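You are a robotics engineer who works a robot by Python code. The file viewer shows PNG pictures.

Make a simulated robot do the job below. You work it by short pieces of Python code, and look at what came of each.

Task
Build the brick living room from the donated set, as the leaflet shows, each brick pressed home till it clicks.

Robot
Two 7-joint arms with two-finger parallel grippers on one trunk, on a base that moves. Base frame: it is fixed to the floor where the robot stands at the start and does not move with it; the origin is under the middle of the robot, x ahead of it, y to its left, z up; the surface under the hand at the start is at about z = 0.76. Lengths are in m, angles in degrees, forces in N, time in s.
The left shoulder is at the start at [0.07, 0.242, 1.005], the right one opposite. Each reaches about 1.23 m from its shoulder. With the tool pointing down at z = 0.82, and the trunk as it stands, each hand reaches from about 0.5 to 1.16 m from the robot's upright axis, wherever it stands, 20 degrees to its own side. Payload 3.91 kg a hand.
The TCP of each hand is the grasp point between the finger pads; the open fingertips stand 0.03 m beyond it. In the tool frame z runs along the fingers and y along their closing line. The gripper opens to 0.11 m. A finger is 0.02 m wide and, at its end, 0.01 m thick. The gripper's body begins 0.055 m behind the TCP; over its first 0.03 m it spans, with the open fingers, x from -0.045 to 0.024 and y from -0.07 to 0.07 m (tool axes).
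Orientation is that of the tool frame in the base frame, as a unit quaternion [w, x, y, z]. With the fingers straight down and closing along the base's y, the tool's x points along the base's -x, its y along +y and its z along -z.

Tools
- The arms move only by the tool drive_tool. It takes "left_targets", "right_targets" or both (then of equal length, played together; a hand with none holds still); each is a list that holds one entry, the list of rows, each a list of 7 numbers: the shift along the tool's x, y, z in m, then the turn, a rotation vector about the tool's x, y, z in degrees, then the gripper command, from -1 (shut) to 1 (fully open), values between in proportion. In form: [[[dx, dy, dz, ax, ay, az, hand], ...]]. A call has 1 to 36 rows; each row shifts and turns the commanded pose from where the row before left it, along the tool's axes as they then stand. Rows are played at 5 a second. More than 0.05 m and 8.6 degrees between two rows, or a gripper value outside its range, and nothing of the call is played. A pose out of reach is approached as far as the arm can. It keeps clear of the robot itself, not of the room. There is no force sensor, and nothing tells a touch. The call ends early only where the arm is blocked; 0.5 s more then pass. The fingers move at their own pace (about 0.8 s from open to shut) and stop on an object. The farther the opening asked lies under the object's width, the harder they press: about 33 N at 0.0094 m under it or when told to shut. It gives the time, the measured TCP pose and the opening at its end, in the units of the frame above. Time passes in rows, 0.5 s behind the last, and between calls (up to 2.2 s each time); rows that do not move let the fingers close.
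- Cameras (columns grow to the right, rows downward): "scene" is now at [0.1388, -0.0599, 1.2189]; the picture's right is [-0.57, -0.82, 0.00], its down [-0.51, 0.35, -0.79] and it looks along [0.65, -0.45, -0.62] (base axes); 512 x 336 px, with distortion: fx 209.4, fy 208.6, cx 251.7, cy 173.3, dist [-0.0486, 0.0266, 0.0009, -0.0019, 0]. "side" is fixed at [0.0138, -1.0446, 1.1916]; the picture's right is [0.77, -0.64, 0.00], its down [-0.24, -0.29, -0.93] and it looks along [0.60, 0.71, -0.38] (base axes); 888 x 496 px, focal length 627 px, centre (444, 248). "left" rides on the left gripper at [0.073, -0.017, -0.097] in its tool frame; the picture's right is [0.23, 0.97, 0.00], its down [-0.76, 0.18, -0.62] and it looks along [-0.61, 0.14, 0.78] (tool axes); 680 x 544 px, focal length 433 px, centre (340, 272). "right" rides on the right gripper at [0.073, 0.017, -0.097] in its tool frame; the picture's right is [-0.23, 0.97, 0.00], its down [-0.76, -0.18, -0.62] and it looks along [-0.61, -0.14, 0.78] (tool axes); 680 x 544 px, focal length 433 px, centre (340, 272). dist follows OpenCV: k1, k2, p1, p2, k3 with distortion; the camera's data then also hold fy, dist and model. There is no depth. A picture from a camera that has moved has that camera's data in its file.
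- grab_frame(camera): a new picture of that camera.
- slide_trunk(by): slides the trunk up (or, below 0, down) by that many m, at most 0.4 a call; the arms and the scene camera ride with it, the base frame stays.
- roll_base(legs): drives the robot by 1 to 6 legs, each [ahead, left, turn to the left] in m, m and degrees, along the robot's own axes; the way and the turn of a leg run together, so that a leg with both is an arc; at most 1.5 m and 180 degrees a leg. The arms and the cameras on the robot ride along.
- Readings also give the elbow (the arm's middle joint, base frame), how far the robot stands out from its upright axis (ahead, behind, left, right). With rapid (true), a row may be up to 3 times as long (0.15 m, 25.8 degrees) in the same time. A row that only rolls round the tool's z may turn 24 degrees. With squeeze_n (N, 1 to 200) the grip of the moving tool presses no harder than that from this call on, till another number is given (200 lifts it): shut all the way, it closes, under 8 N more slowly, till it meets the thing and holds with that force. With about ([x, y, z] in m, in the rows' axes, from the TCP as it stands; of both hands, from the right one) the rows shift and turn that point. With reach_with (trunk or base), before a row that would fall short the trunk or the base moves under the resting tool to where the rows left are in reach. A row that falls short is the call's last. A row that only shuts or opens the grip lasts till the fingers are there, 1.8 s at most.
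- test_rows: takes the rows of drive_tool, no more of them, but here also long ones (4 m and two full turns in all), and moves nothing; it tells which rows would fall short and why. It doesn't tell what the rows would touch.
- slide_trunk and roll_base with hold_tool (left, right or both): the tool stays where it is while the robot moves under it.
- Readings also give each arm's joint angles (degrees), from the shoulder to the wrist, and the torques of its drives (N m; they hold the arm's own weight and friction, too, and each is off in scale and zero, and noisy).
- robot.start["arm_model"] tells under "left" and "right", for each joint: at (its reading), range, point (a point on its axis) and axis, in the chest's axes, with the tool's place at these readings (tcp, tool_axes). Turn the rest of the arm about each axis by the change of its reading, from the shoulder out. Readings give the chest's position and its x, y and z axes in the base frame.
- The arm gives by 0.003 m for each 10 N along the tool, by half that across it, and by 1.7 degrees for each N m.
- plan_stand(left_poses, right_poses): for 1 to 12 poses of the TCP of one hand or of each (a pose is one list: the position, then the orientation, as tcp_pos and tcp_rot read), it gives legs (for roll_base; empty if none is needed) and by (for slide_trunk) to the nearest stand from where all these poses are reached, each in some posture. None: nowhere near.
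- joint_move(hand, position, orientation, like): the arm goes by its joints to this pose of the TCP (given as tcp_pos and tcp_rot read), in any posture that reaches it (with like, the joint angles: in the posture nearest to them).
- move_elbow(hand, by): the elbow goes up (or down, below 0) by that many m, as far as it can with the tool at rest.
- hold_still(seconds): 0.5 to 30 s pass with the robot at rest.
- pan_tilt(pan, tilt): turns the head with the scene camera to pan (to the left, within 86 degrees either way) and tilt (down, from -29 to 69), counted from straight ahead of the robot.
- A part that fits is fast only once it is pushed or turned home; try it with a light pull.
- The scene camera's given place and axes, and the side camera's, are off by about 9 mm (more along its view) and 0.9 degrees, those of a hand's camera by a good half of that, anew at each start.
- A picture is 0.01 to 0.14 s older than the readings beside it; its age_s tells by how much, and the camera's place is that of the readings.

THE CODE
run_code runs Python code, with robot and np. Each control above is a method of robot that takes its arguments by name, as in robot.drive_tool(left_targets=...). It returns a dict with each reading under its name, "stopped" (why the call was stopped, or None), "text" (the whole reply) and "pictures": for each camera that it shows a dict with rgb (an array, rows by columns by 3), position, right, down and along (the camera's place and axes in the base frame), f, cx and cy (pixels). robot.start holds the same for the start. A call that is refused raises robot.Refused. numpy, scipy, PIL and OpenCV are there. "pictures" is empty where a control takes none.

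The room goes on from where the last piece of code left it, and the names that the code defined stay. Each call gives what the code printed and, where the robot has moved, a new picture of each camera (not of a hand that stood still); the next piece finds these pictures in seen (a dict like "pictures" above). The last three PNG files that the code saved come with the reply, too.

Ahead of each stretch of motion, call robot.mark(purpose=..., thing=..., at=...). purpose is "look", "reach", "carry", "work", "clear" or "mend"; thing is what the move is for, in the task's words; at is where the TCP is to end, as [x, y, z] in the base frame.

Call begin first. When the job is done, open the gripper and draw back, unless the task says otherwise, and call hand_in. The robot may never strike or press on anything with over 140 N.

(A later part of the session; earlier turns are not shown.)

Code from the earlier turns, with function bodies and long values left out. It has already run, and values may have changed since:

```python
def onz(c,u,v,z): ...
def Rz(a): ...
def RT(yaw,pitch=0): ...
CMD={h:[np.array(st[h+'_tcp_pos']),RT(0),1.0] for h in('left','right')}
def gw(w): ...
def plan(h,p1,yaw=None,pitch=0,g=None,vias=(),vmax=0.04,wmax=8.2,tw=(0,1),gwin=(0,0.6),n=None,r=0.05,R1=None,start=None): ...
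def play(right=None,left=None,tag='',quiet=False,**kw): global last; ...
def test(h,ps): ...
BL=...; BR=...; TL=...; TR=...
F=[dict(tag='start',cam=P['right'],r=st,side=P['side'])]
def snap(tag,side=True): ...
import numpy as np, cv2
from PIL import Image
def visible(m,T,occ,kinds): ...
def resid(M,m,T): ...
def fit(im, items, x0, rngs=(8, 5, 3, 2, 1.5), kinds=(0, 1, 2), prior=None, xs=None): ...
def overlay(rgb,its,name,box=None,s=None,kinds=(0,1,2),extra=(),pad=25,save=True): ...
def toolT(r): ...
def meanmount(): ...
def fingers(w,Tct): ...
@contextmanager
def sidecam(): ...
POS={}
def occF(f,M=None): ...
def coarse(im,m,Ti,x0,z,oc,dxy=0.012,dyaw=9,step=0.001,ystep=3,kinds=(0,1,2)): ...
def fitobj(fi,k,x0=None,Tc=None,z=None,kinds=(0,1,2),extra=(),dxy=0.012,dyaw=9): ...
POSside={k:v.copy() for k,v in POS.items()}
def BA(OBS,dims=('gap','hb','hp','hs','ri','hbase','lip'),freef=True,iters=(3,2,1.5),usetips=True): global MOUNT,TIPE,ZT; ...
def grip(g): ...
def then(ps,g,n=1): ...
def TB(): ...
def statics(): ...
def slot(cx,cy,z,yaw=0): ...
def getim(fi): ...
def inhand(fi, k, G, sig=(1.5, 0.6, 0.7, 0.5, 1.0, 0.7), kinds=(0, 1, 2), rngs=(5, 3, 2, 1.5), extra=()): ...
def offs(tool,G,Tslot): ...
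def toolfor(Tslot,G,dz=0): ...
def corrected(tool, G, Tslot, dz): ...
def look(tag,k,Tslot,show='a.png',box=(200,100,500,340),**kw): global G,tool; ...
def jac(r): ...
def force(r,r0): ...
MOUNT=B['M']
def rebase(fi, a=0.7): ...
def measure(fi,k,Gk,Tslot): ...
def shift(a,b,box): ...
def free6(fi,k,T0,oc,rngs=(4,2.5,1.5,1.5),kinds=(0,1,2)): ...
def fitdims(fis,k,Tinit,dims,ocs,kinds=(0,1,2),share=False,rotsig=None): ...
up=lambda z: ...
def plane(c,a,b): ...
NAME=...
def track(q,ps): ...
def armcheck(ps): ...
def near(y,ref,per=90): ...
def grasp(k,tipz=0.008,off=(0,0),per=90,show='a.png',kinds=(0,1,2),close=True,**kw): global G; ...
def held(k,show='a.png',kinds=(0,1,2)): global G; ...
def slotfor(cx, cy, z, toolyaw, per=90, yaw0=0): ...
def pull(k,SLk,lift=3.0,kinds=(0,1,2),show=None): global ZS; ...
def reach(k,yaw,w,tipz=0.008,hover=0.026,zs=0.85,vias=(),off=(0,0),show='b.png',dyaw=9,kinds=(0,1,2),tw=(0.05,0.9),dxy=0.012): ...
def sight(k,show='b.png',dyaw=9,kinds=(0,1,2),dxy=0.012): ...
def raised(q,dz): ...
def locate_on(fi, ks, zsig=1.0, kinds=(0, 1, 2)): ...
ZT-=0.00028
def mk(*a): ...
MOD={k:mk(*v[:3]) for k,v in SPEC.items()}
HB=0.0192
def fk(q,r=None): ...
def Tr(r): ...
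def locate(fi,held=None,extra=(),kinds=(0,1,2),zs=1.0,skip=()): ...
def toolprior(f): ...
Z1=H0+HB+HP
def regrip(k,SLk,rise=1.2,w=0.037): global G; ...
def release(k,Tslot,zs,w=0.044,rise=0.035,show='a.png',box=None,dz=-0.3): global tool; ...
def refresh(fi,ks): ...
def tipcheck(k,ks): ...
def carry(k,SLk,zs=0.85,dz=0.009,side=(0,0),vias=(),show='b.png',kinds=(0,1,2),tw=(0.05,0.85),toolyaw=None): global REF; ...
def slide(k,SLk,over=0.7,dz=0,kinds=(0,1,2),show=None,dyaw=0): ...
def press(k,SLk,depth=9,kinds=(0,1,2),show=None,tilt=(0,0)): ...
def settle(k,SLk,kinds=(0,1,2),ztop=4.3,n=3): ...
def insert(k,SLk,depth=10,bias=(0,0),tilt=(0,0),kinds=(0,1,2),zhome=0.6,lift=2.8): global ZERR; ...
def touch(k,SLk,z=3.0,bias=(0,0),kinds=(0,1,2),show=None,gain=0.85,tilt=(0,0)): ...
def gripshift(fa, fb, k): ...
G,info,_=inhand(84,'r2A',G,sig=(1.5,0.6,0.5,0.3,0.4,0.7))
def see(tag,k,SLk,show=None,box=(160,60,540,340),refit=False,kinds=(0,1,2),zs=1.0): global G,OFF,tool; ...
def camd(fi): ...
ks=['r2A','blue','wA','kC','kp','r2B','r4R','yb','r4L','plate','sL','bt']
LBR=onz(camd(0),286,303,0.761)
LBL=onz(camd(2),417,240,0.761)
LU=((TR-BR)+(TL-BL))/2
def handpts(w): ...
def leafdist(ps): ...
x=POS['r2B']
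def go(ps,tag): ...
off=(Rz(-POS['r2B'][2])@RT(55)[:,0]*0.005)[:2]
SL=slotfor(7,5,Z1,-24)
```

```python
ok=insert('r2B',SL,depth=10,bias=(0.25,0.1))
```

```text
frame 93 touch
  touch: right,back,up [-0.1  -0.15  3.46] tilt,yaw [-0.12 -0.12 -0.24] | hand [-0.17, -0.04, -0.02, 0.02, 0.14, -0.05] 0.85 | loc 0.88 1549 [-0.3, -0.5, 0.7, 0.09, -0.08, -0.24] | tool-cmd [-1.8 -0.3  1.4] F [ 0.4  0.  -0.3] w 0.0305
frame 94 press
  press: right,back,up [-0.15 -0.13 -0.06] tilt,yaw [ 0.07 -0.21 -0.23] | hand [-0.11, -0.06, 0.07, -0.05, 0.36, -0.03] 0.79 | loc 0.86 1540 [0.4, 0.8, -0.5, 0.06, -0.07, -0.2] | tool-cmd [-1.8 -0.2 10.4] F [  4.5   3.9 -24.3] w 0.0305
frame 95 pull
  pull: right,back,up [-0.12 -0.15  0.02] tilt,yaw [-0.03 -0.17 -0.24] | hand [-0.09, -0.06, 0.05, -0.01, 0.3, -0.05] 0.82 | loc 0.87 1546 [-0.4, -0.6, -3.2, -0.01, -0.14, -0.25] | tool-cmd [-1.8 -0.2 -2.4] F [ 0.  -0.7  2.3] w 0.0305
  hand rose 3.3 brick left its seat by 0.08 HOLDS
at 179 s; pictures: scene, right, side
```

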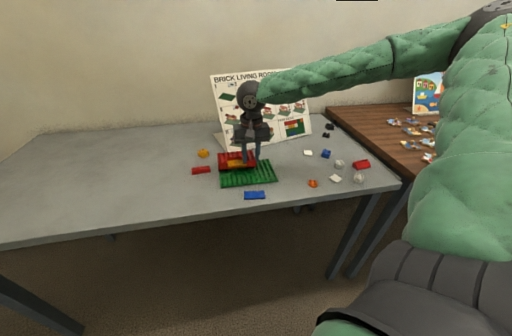

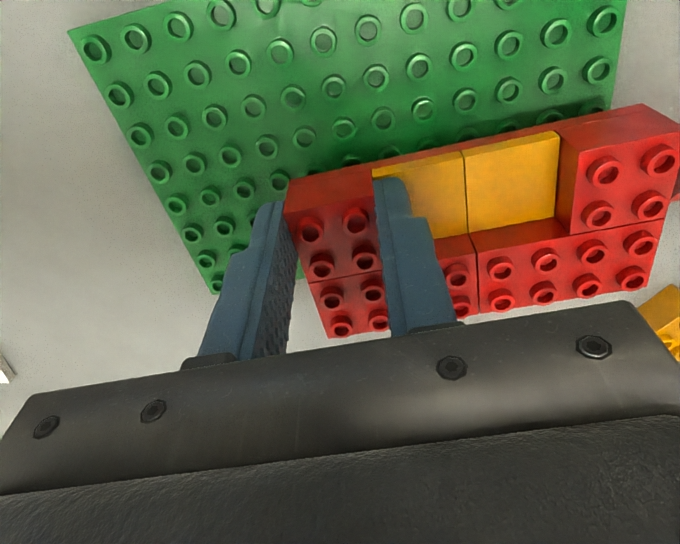

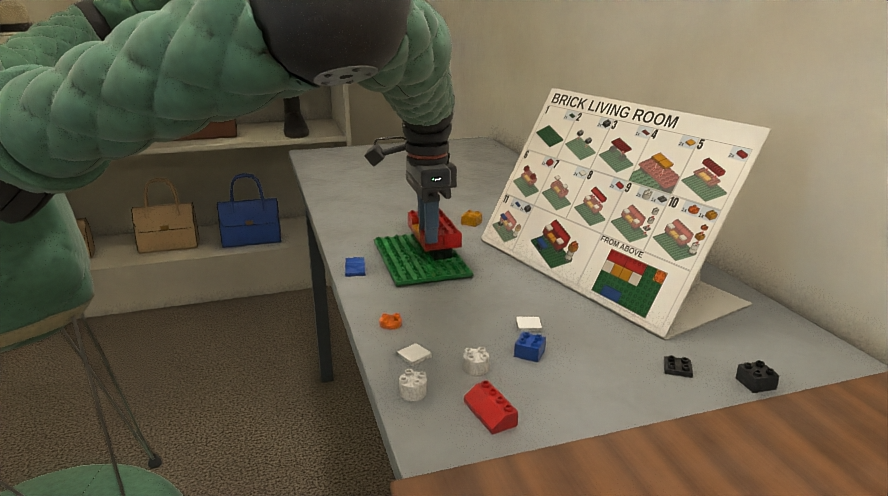

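```python
release('r2B',SL,ZS,w=0.040,rise=0.03)
reach('wA',-39.8,0.046,tipz=0.002,hover=0.03,zs=0.862)
```

```text
frame 96 released r2B
  loc {'med': 0.25, 'inl': 0.86, 'n': 1738, 'dpri': [-0.2, 0.4, -1.0, 0.15, -0.08, -0.23]}
  base [   0.6183   -0.2586 -114.1047]
  placed r2B off its seat [-0.06 -0.    0.   -0.11] {'med': 0.27, 'inl': 0.78, 'n': 195}
[85] hover wA right t=183.7 pos [0.5874, -0.5365, 0.8226] err mm [-2.6  0.3  1.4] rot err [ 0.11 -0.04 -0.19] w 0.0456 stopped None
   elbow [0.0982, -0.6676, 0.9979] pred [ 0.1  -0.66  1.  ] q [-25.3, 88.6, 27.6, 110.4, 89.5, -92.2, 59.5] leaflet 0.096
frame 97 hover wA
   wA [  0.5893  -0.5366 -39.6855] moved [-0.7  0.2  0.1] {'med': 0.26, 'inl': 0.98, 'n': 120}
at 184 s; pictures: scene, right, side, a.png, b.png
```

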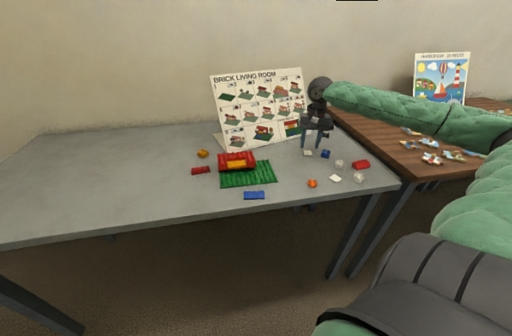

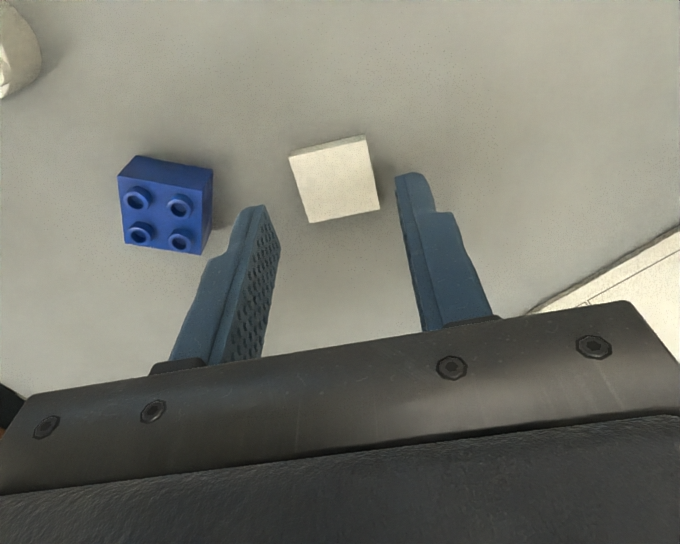

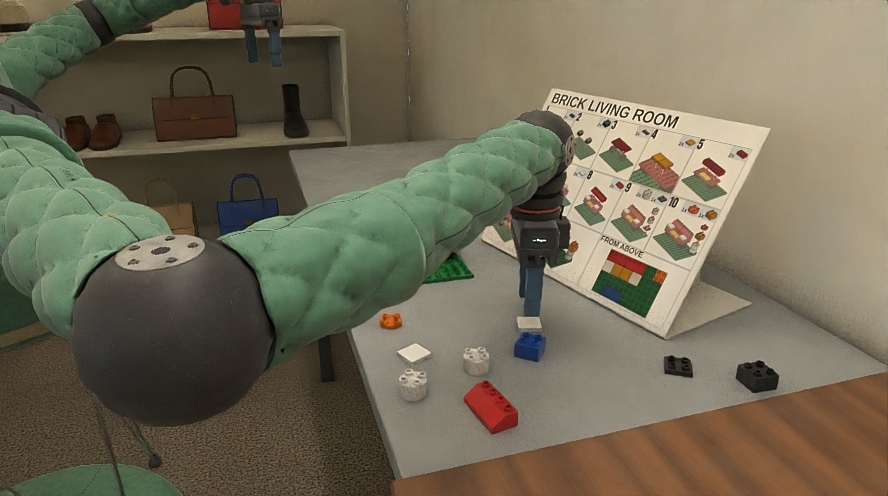

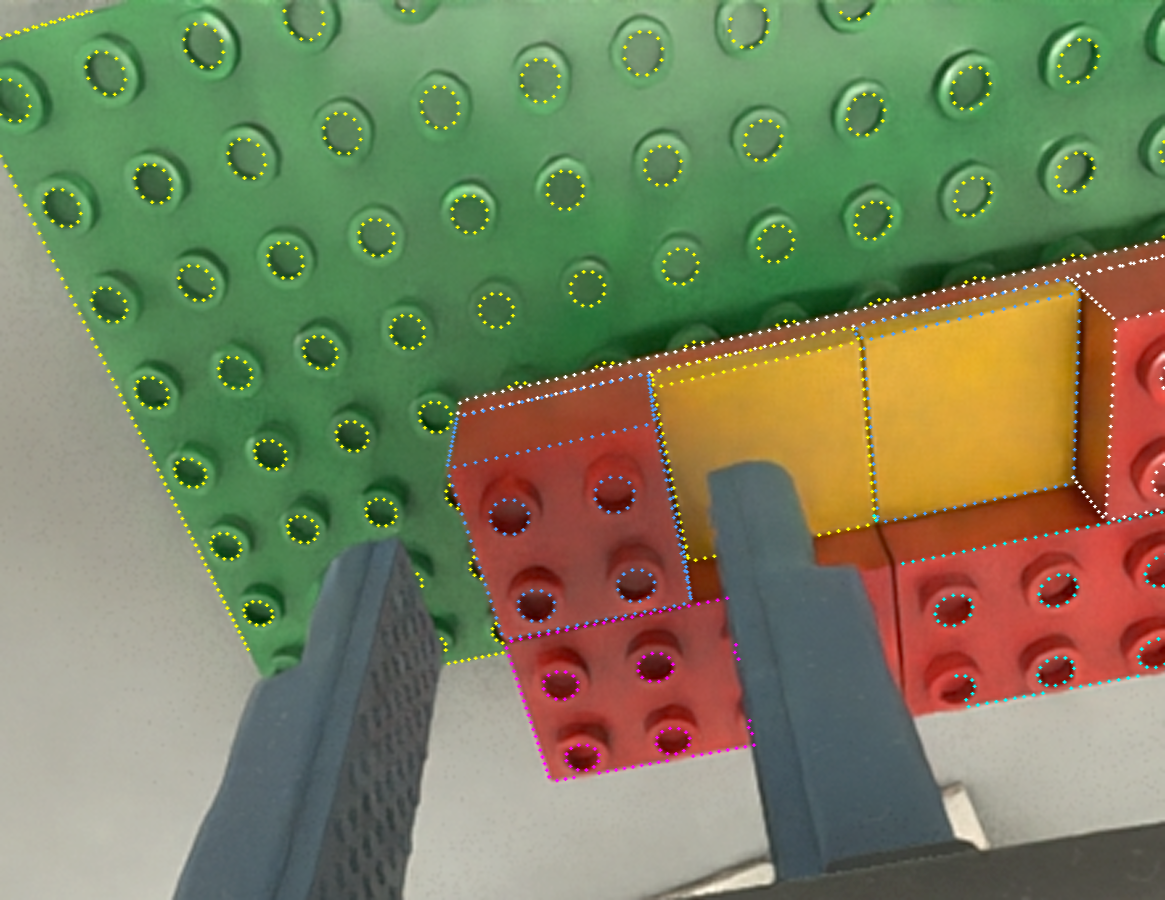

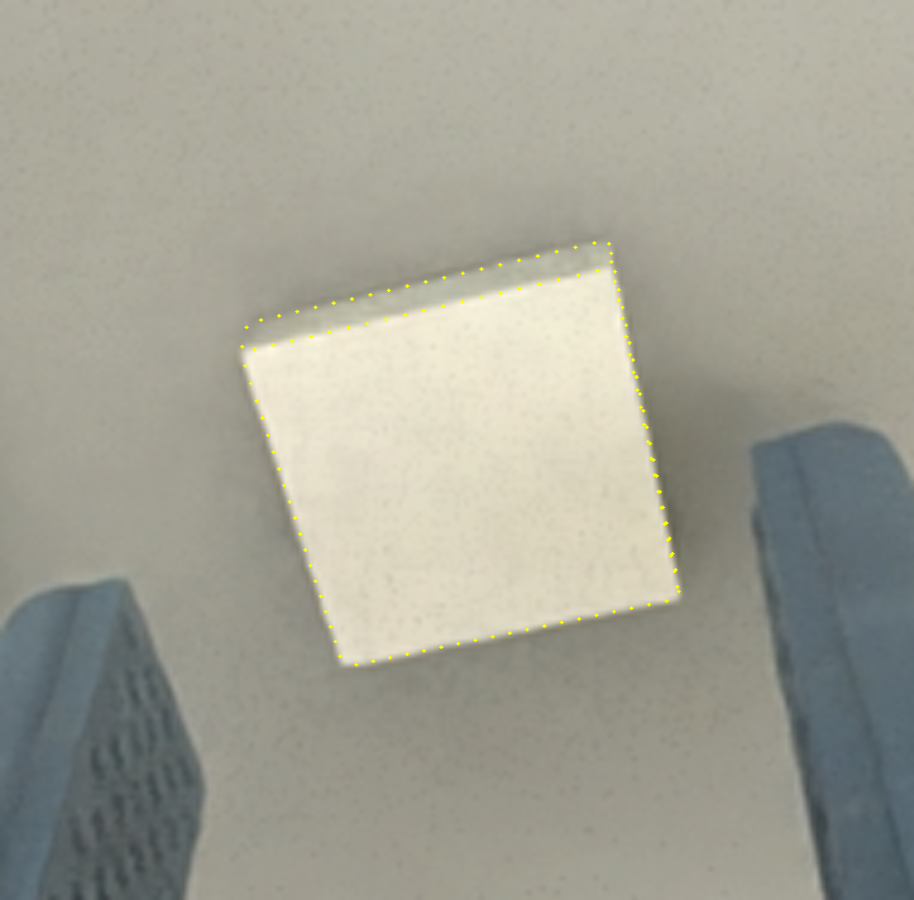

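```python
def heldtile(k,refs):
    global G
    i=snap('grasp '+k)
    if refs:locate_on(i,refs,zsig=0.6)
    x,info,it=fitobj(i,k,dxy=0.005,dyaw=3);G=MOUNT@it[1];print('  on table',x,np.round(G[:3,3]*1e3,2),info)
    G2,info,it2=inhand(i,k,G,sig=(1.5,0.6,0.7,0.2,0.2,0.7));print('  by size',np.round(G2[:3,3]*1e3,2),info)
    overlay(F[i]['cam']['rgb'],[it],'a.png',pad=40)
Z2=Z1+HB
locate_on(97,['blue'],zsig=0.6);POS['wA']=fitobj(97,'wA',dxy=0.003,dyaw=0)[0]
x=POS['wA'];e=(F[97]['tool'][:3,3]-CMD['right'][0])*[0.8,0.8,0.7];p=np.array([*x[:2],ZT+0.032])-e
robot.mark(purpose='reach',thing=NAME['wA'],at=p.tolist())
play(then(plan('right',p,x[2],vias=[p+[0,0,0.016]],vmax=0.012,tw=(0,0.6),r=0.01),-1),tag='grasp wA')
heldtile('wA',['blue'])
SL=slotfor(1,5,Z2,-24);carry('wA',SL,zs=0.872,toolyaw=-24,dz=0.0095)
```

```text
height check [-0.09  0.14  0.38] {'med': 0.16, 'inl': 0.96, 'n': 188} fingertips above table 32.43
[86] grasp wA right t=185.8 pos [0.5866, -0.5373, 0.7904] err mm [-3.8 -0.3 -0.4] rot err [ 0.11 -0.04 -0.29] w 0.0306 stopped None
frame 98 grasp wA
  height check [ 0.14 -0.07  0.32] {'med': 0.15, 'inl': 0.95, 'n': 188} fingertips above table 1.37
  on table [  0.5878  -0.5378 -39.6905] [-0.34 -0.01 31.52] {'med': 0.22, 'inl': 0.95, 'n': 96}
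  by size [-0.3   0.01 31.45] {'med': 0.21, 'inl': 0.95, 'n': 96, 'd': [0.03, 0.01, -0.07, -0.0, -0.06, -0.01]}
[87] carry wA right t=189.7 pos [0.6646, -0.1926, 0.8525] err mm [-0.6 -0.6  1. ] rot err [ 0.14  0.09 -0.45] w 0.0306 stopped None
   elbow [0.3404, -0.5389, 1.229] pred [ 0.35 -0.52  1.24] q [-46.0, 128.2, 39.8, 119.1, 107.3, -66.9, 76.7] leaflet 0.095
frame 99 over slot
  over slot: right,back,up [ 0.53 -1.11 10.4 ] tilt,yaw [-0.02  0.04 -0.41] | hand [0.12, 0.02, -0.16, 0.01, -0.31, -0.02] 0.89 | loc 0.84 1591 [-0.7, 0.1, 0.6, 0.08, -0.08, -0.12] | tool-cmd [-1.2 -0.1  0.9] F [0. 0. 0.] w 0.0306
at 190 s; pictures: scene, right, side, a.png, b.png
```

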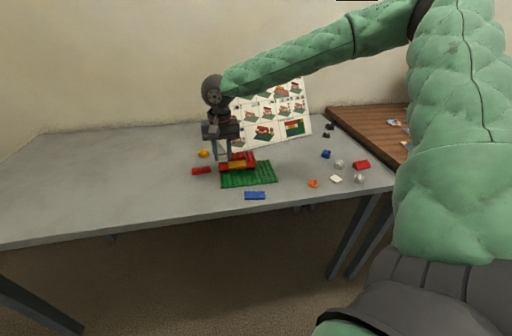

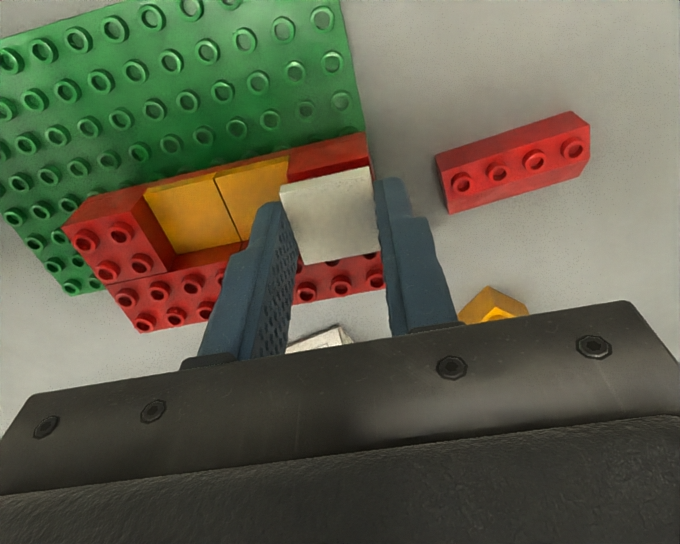

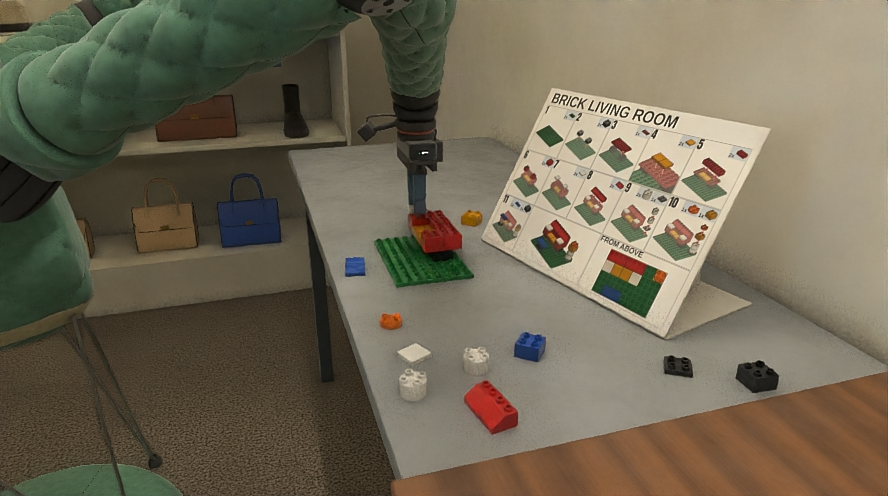

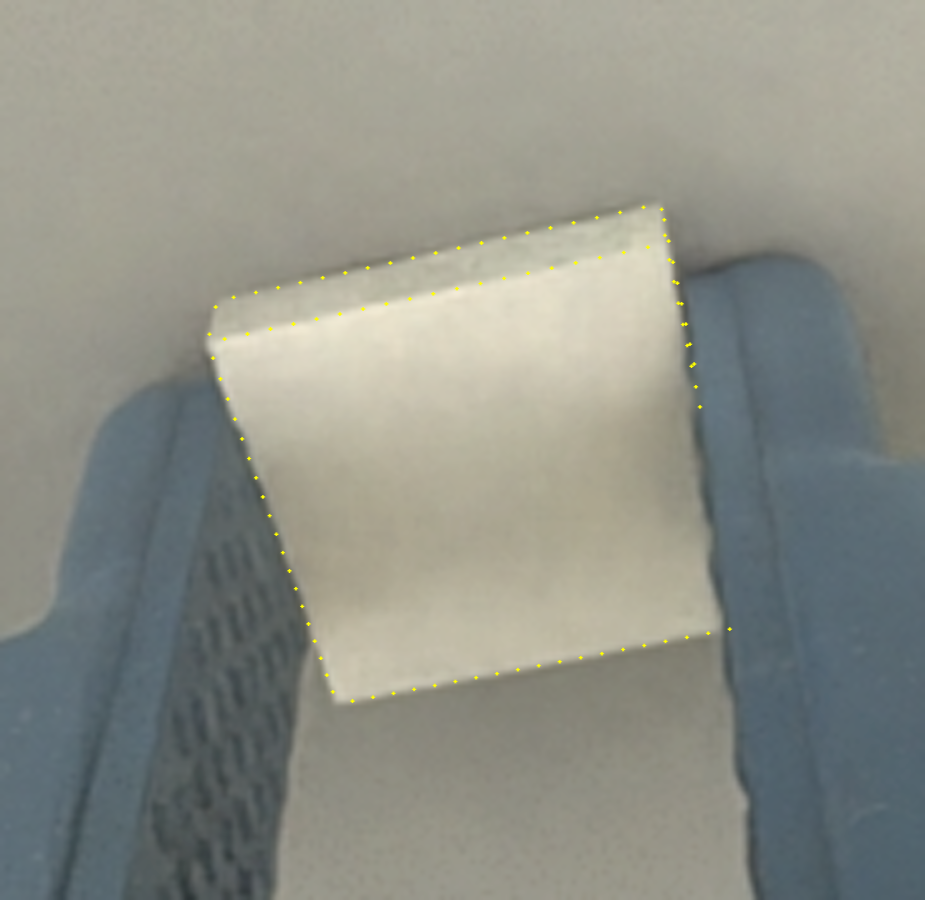

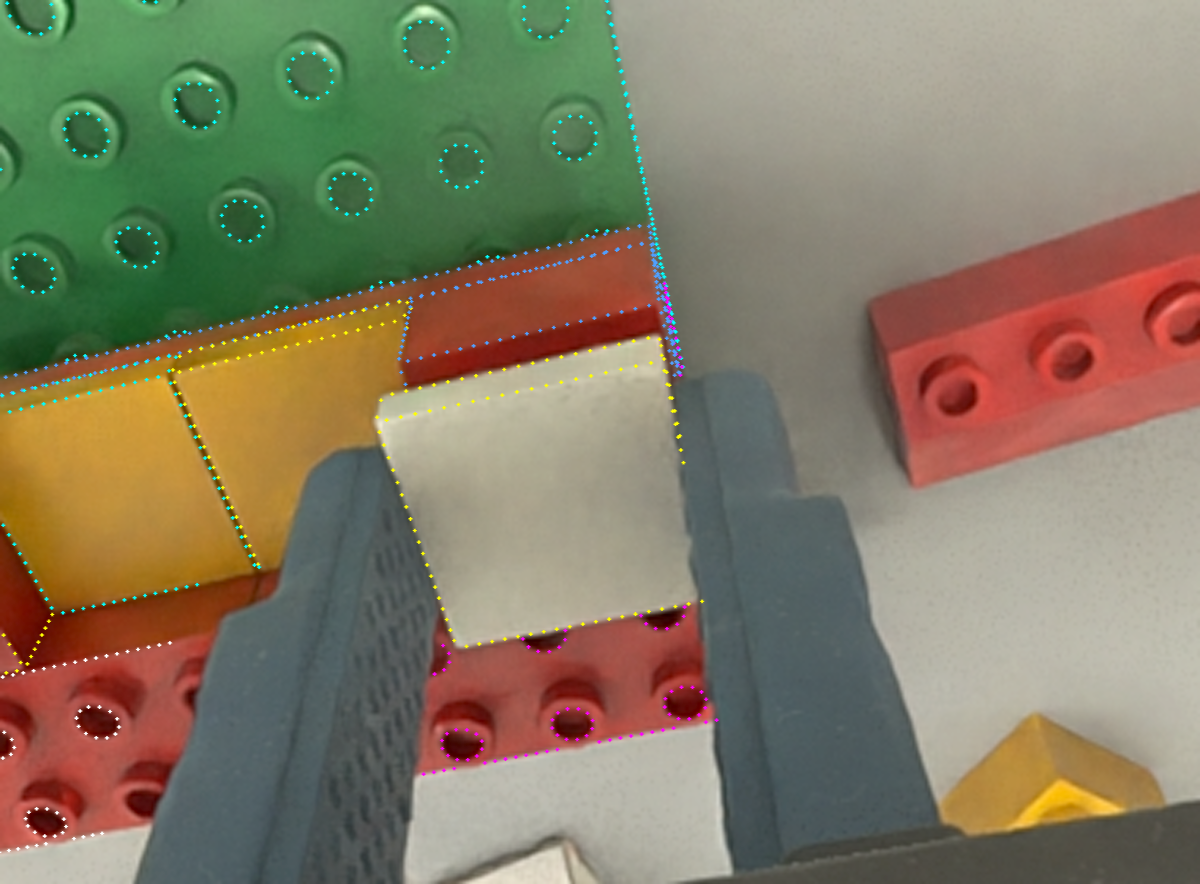

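```python
ok=insert('wA',SL,depth=10,bias=(0,0.15))
```

```text
frame 100 touch
  touch: right,back,up [0.07 0.07 3.31] tilt,yaw [-0.04  0.05 -0.07] | hand [0.07, 0.04, -0.15, 0.03, -0.31, -0.06] 0.96 | loc 0.85 1541 [-0.1, -0.4, -0.1, 0.01, -0.07, -0.28] | tool-cmd [-0.9 -0.2  1.2] F [-1.3 -0.   0.5] w 0.0306
frame 101 press
  press: right,back,up [ 0.04  0.14 -0.31] tilt,yaw [ 0.17  0.02 -0.12] | hand [-0.04, 0.01, -0.14, 0.03, -0.1, -0.06] 0.91 | loc 0.85 1505 [0.8, 0.4, -0.6, 0.03, -0.08, -0.33] | tool-cmd [-0.9 -0.2 10.2] F [  1.2   1.9 -24.2] w 0.0306
frame 102 pull
  pull: right,back,up [ 0.06  0.13 -0.16] tilt,yaw [ 0.19 -0.39 -0.08] | hand [-0.07, 0.01, -0.1, 0.02, -0.07, -0.04] 0.87 | loc 0.87 1507 [0.5, 0.5, -2.2, -0.57, -0.1, -0.27] | tool-cmd [-0.9  0.  -2.3] F [-0.8 -0.2  2.6] w 0.0306
  hand rose 2.4 brick left its seat by 0.16 HOLDS
at 194 s; pictures: scene, right, side
```

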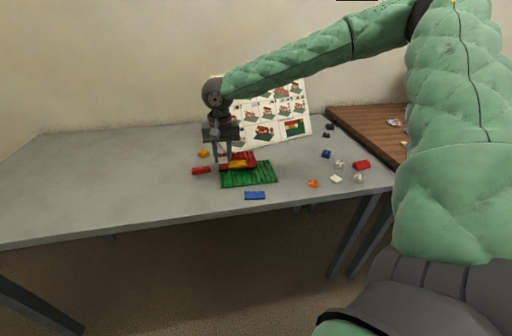

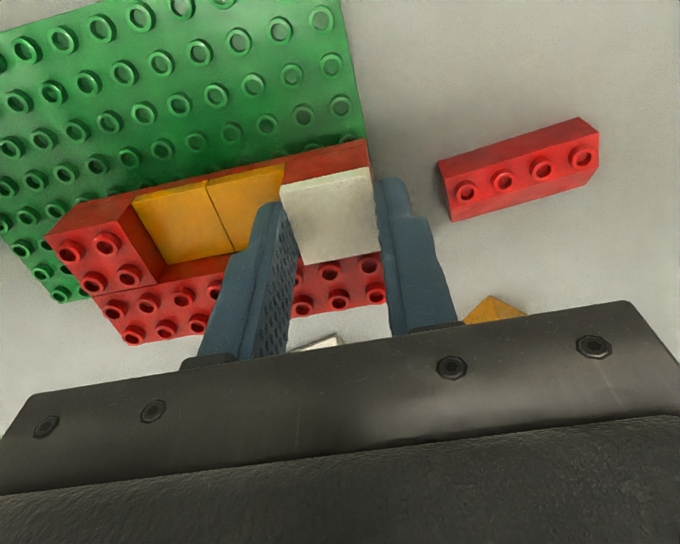

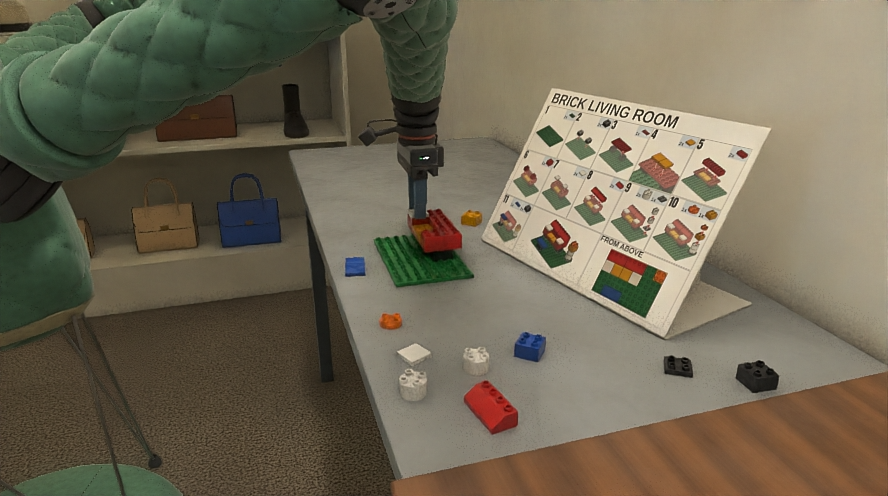

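```python
release('wA',SL,ZS,w=0.040,rise=0.025)
reach('wB',1.2,0.046,tipz=0.002,hover=0.028,zs=0.867)
```

```text
frame 103 released wA
  loc {'med': 0.31, 'inl': 0.81, 'n': 1976, 'dpri': [1.2, 0.7, -0.6, -0.03, -0.04, -0.2]}
  base [   0.6173   -0.2593 -114.0611]
  placed wA off its seat [-0.5   0.18  1.25 -0.08] {'med': 0.2, 'inl': 0.98, 'n': 120}
[92] hover wB right t=200.3 pos [0.4212, -0.4952, 0.8197] err mm [-0.7  0.7  0.5] rot err [ 0.46  0.12 -0.28] w 0.0458 stopped None
   elbow [-0.04, -0.6378, 0.8613] pred [-0.03 -0.62  0.83] q [-43.8, 67.6, 56.5, 130.3, 84.2, -107.7, 20.9] leaflet 0.123
frame 104 hover wB
   wB [ 0.4219 -0.4955  1.2269] moved [-0.   0.4  0.1] {'med': 0.13, 'inl': 0.99, 'n': 120}
at 200 s; pictures: scene, right, side, a.png, b.png
```

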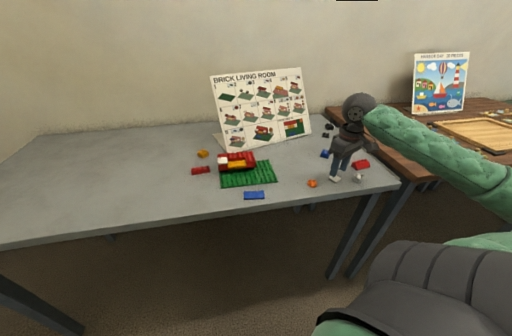

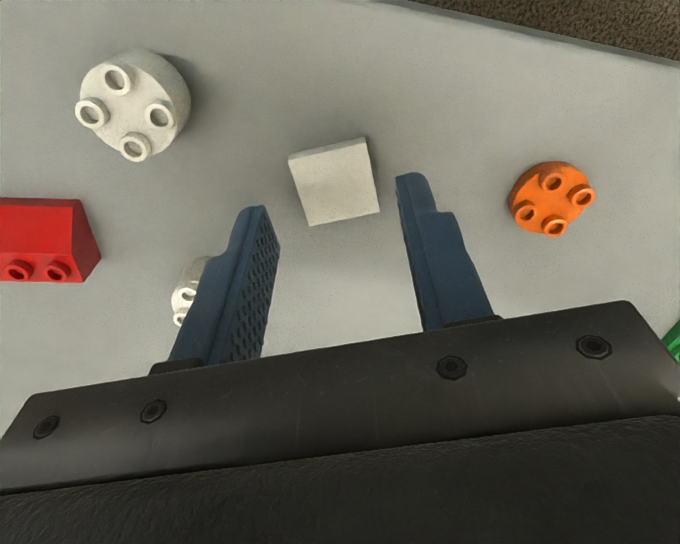

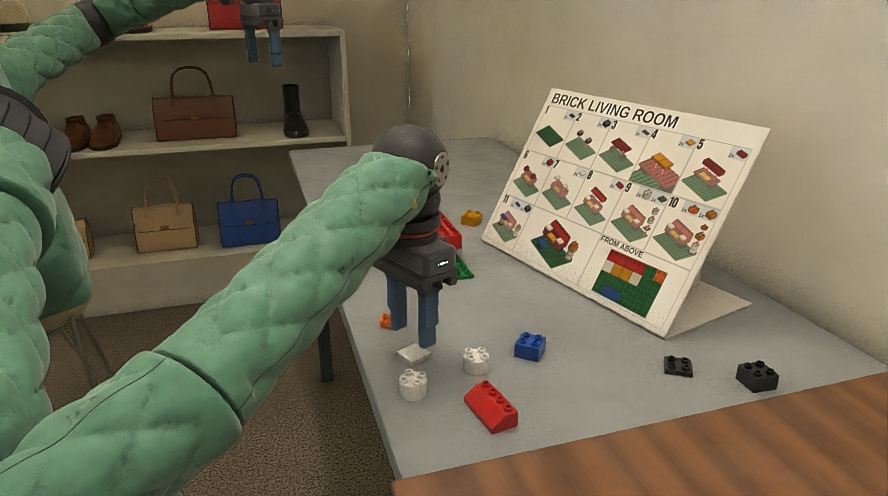

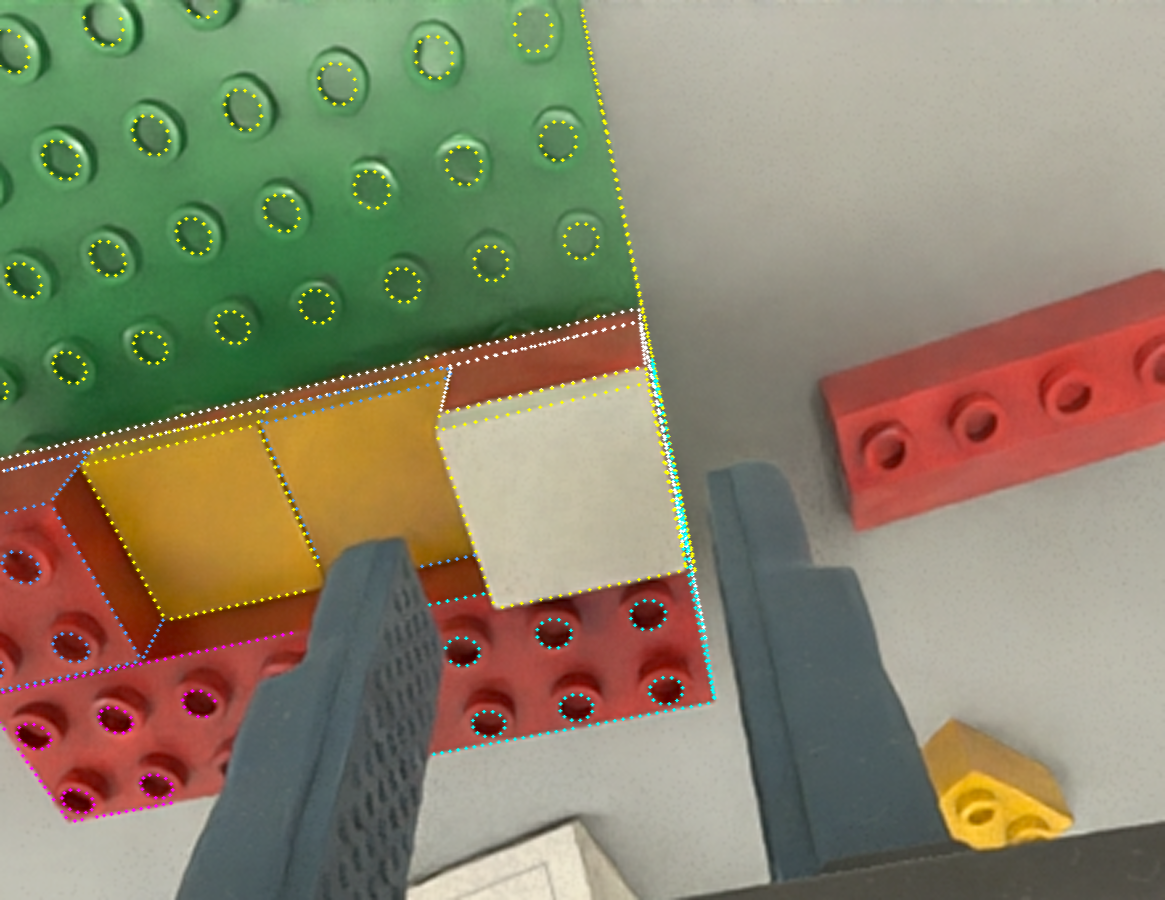

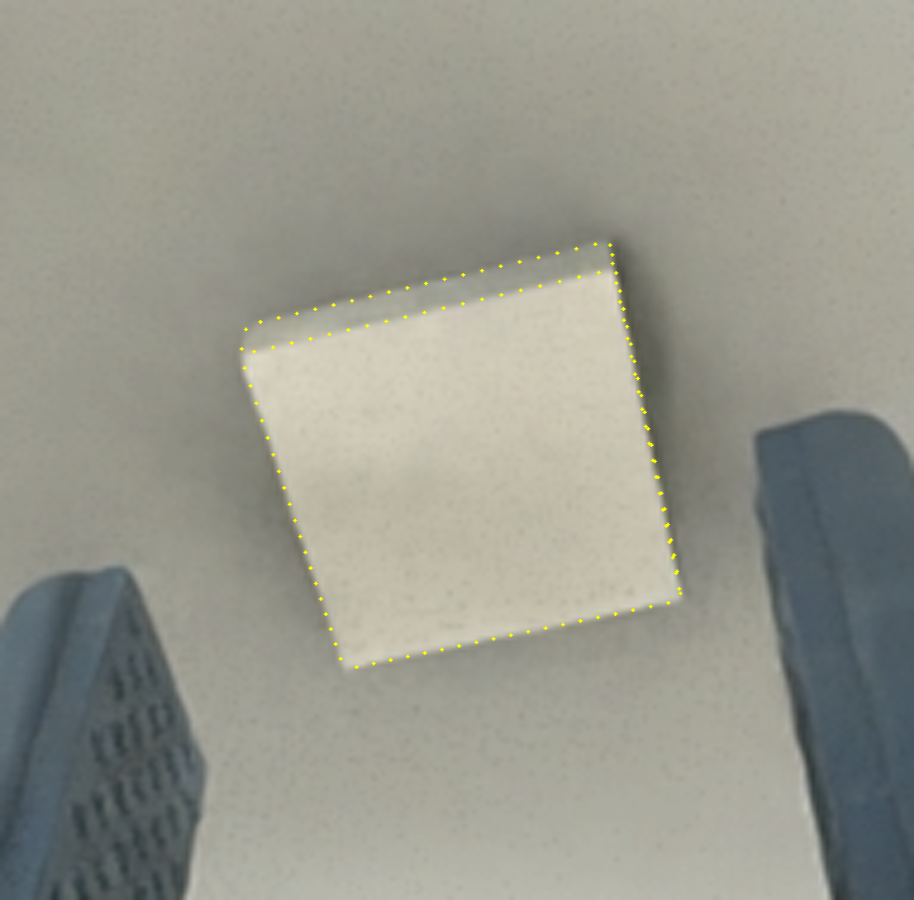

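```python
for k,dy in(('or',9),('oB',45),('sR',6)):
    x,info,_=fitobj(104,k,dxy=0.008,dyaw=dy);print(k,x,info)
    if info['inl']>0.55:POS[k]=x
locate_on(104,['or','sR'],zsig=0.6);POS['wB']=fitobj(104,'wB',dxy=0.003,dyaw=0)[0]
x=POS['wB'];e=(F[104]['tool'][:3,3]-CMD['right'][0])*[0.8,0.8,0.7];p=np.array([*x[:2],ZT+0.032])-e
robot.mark(purpose='reach',thing=NAME['wB'],at=p.tolist())
play(then(plan('right',p,x[2],vias=[p+[0,0,0.016]],vmax=0.012,tw=(0,0.6),r=0.01),-1),tag='grasp wB')
heldtile('wB',['or','sR'])
SL=slotfor(7,5,Z2,-24);carry('wB',SL,zs=0.872,toolyaw=-24,dz=0.0095)
```

```text
or [  0.4476  -0.4084 -37.8927] {'med': 0.28, 'inl': 0.9, 'n': 124}
oB [ 0.3735 -0.5562 30.563 ] {'med': 0.28, 'inl': 0.89, 'n': 122}
sR [   0.4146   -0.6403 -103.9885] {'med': 0.26, 'inl': 0.96, 'n': 153}
  height check [ 0.88 -0.3  -0.35] {'med': 0.18, 'inl': 0.93, 'n': 277} fingertips above table 31.01
[93] grasp wB right t=202.3 pos [0.4202, -0.4964, 0.7917] err mm [-2.8 -0.7  1.3] rot err [ 0.46  0.12 -0.4 ] w 0.0309 stopped None
frame 105 grasp wB
  height check [ 0.29  0.76 -0.65] {'med': 0.21, 'inl': 0.92, 'n': 221} fingertips above table 1.9
  on table [ 0.4211 -0.4958  0.8834] [-0.31 -0.04 32.05] {'med': 0.36, 'inl': 0.9, 'n': 100}
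  by size [-0.1   0.04 31.62] {'med': 0.26, 'inl': 0.9, 'n': 98, 'd': [0.21, 0.08, -0.43, 0.01, -0.08, -0.1]}
[94] carry wB right t=205.9 pos [0.6236, -0.2807, 0.853] err mm [-1.6 -0.5  1. ] rot err [ 0.02  0.11 -0.02] w 0.0309 stopped None
   elbow [0.2562, -0.6158, 1.1452] pred [ 0.26 -0.61  1.13] q [-47.6, 112.6, 45.2, 122.1, 100.2, -78.0, 71.3] leaflet 0.121
frame 106 over slot
  over slot: right,back,up [ 0.97 -1.53 10.57] tilt,yaw [ 0.05 -0.31 -0.08] | hand [0.11, -0.03, -0.17, 0.0, -0.23, 0.01] 0.81 | loc 0.86 1584 [-0.4, 0.4, 0.5, -0.01, -0.13, -0.09] | tool-cmd [-1.8 -0.3  1.1] F [0. 0. 0.] w 0.0309
at 206 s; pictures: scene, right, side, a.png, b.png
```

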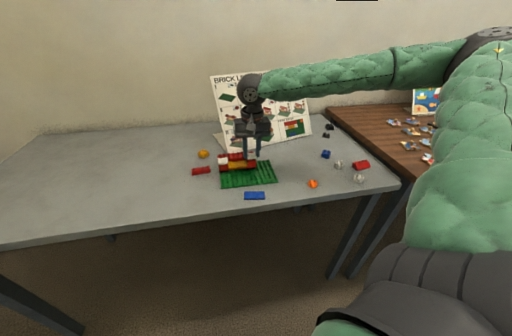

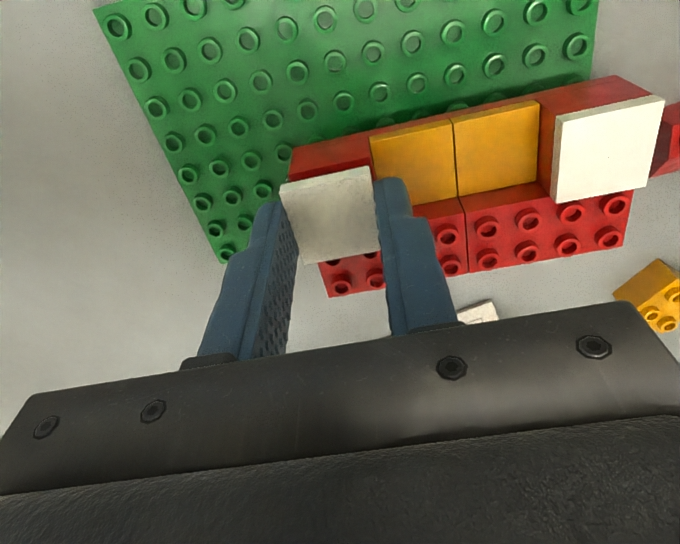

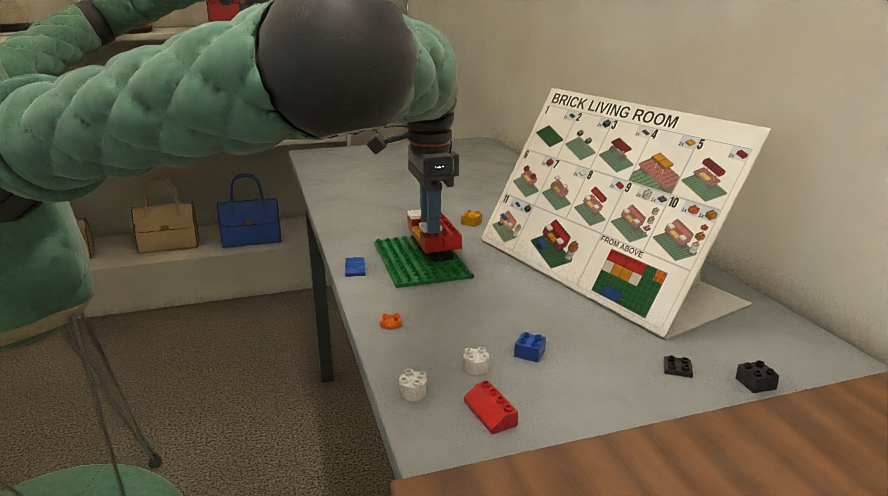

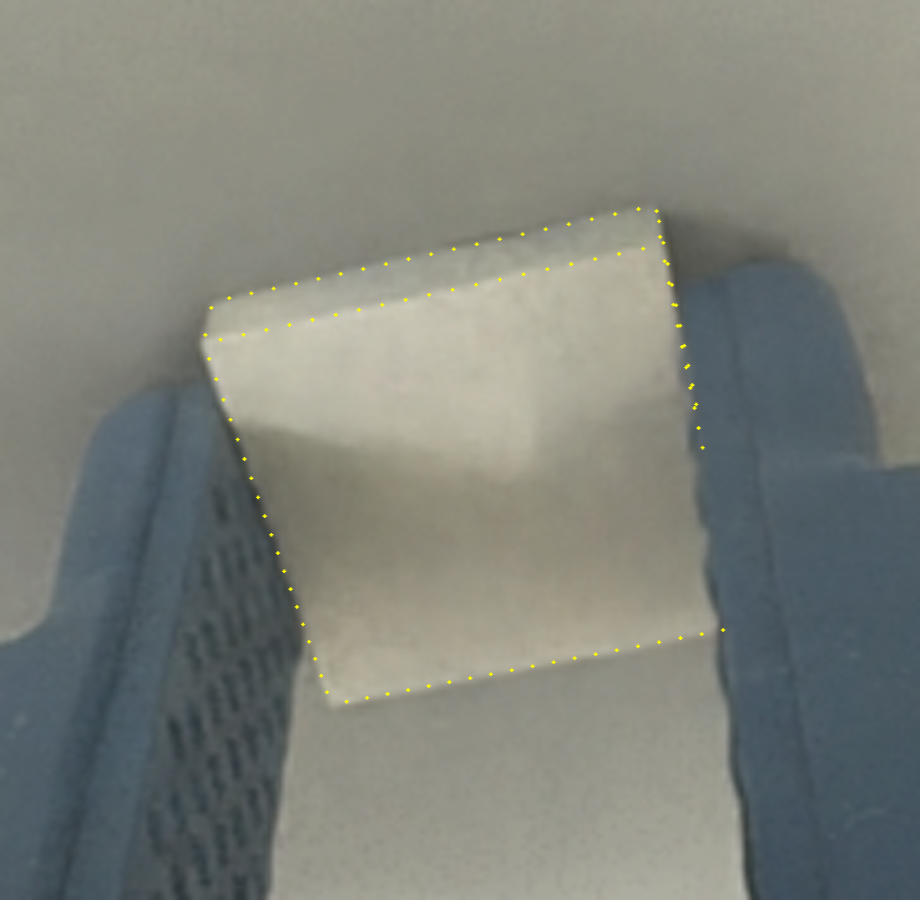

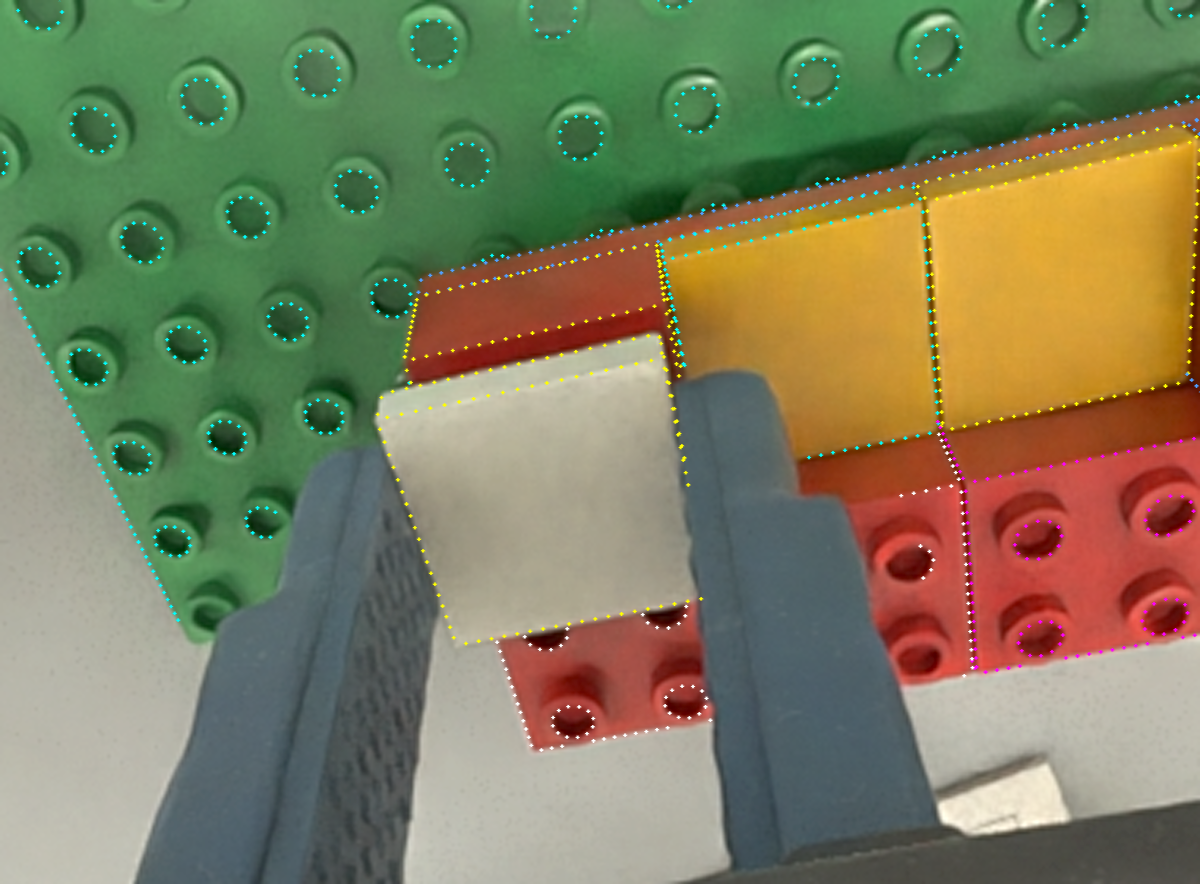

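```python
ok=insert('wB',SL,depth=10,bias=(0,0.2))
```

```text
frame 107 touch
  touch: right,back,up [0.02 0.24 2.82] tilt,yaw [ 0.08 -0.31 -0.03] | hand [0.08, 0.04, -0.32, 0.02, -0.3, -0.04] 0.89 | loc 0.86 1572 [-0.5, -0.2, 0.4, -0.02, -0.14, -0.0] | tool-cmd [-1.5 -0.5  0.9] F [ 0.1 -0.5 -2.1] w 0.0309
frame 108 press
  G updated [-0.37 -0.09 31.85]
  press: right,back,up [-0.04  0.32 -0.64] tilt,yaw [ 1.05 -0.29 -0.04] | hand [-0.06, -0.05, -0.2, 0.02, -1.08, 0.0] 0.9 | loc 0.86 1572 [0.7, -0.6, -0.3, 0.12, 0.04, -0.0] | tool-cmd [-1.4 -0.4  9.7] F [  2.3   3.9 -22.8] w 0.0307
frame 109 pull
  pull: right,back,up [ 0.02  0.33 -0.64] tilt,yaw [ 1.06 -0.36 -0.06] | hand [0.03, 0.06, -0.13, -0.0, -0.07, 0.0] 0.86 | loc 0.87 1569 [-0.3, -0.2, -1.7, 0.07, -0.07, -0.04] | tool-cmd [-1.4 -0.4 -2.5] F [-0.4 -0.8  2. ] w 0.0308
  hand rose 1.7 brick left its seat by 0.0 HOLDS
at 210 s; pictures: scene, right, side
```

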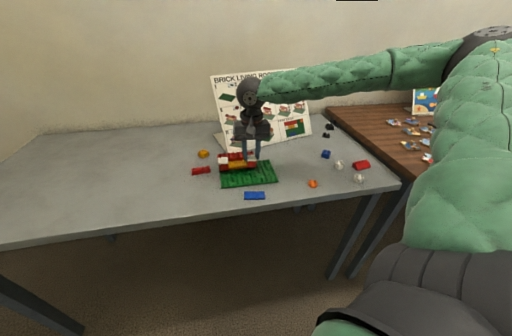

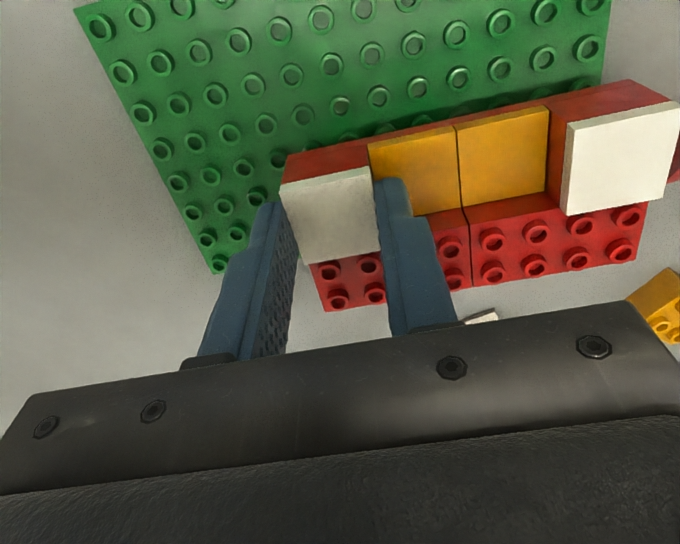

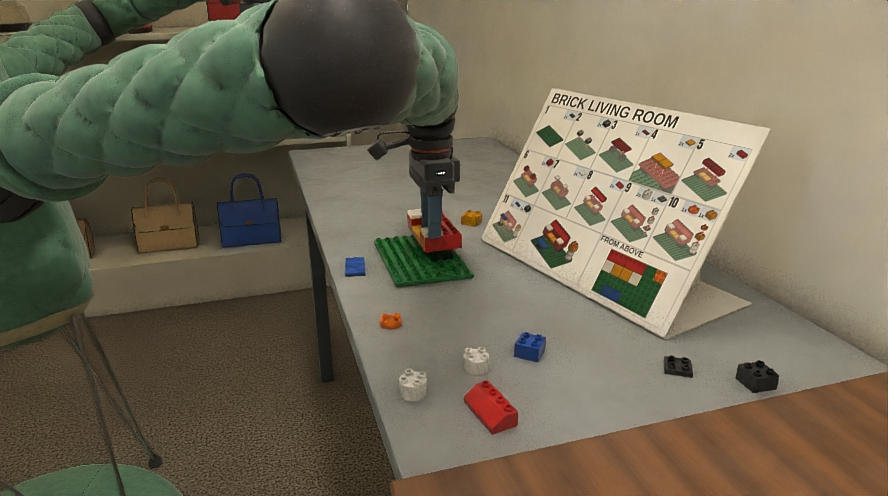

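```python
g=robot.grab_frame(camera='side')['pictures']['side'];Image.fromarray(cv2.resize(g['rgb'],None,fx=1.6,fy=1.6,interpolation=cv2.INTER_CUBIC)).save('a.png')
g=robot.grab_frame(camera='scene')['pictures']['scene'];Image.fromarray(cv2.resize(g['rgb'],None,fx=2.6,fy=2.6,interpolation=cv2.INTER_CUBIC)).save('b.png')
g=robot.grab_frame(camera='right')['pictures']['right'];Image.fromarray(cv2.resize(g['rgb'],None,fx=1.6,fy=1.6,interpolation=cv2.INTER_CUBIC)).save('c.png')
print(MOD['sL']['planes'],MOD['sL']['cyl'],MOD['sL']['h'])
print(LBL,LBR,LU)
```

```text
[array([[ 1.    ,  0.    ,  0.    , -0.0317],
       [-1.    ,  0.    ,  0.    , -0.0317],
       [ 0.    ,  1.    ,  0.    , -0.0157],
       [ 0.    , -1.    ,  0.    , -0.0157],
       [ 0.    ,  0.    ,  1.    , -0.0192],
       [ 0.    ,  0.    , -1.    ,  0.    ],
       [ 0.    , -0.6192,  0.7852, -0.0151]])] [[-0.024   0.008   0.0192  0.0235  0.0046]
 [-0.008   0.008   0.0192  0.0235  0.0046]
 [ 0.008   0.008   0.0192  0.0235  0.0046]
 [ 0.024   0.008   0.0192  0.0235  0.0046]] 0.0192
[ 0.7584 -0.2634  0.761 ] [ 0.6975 -0.6794  0.761 ] [ 0.1457 -0.0218  0.2648]
at 210 s; pictures: a.png, b.png, c.png
```

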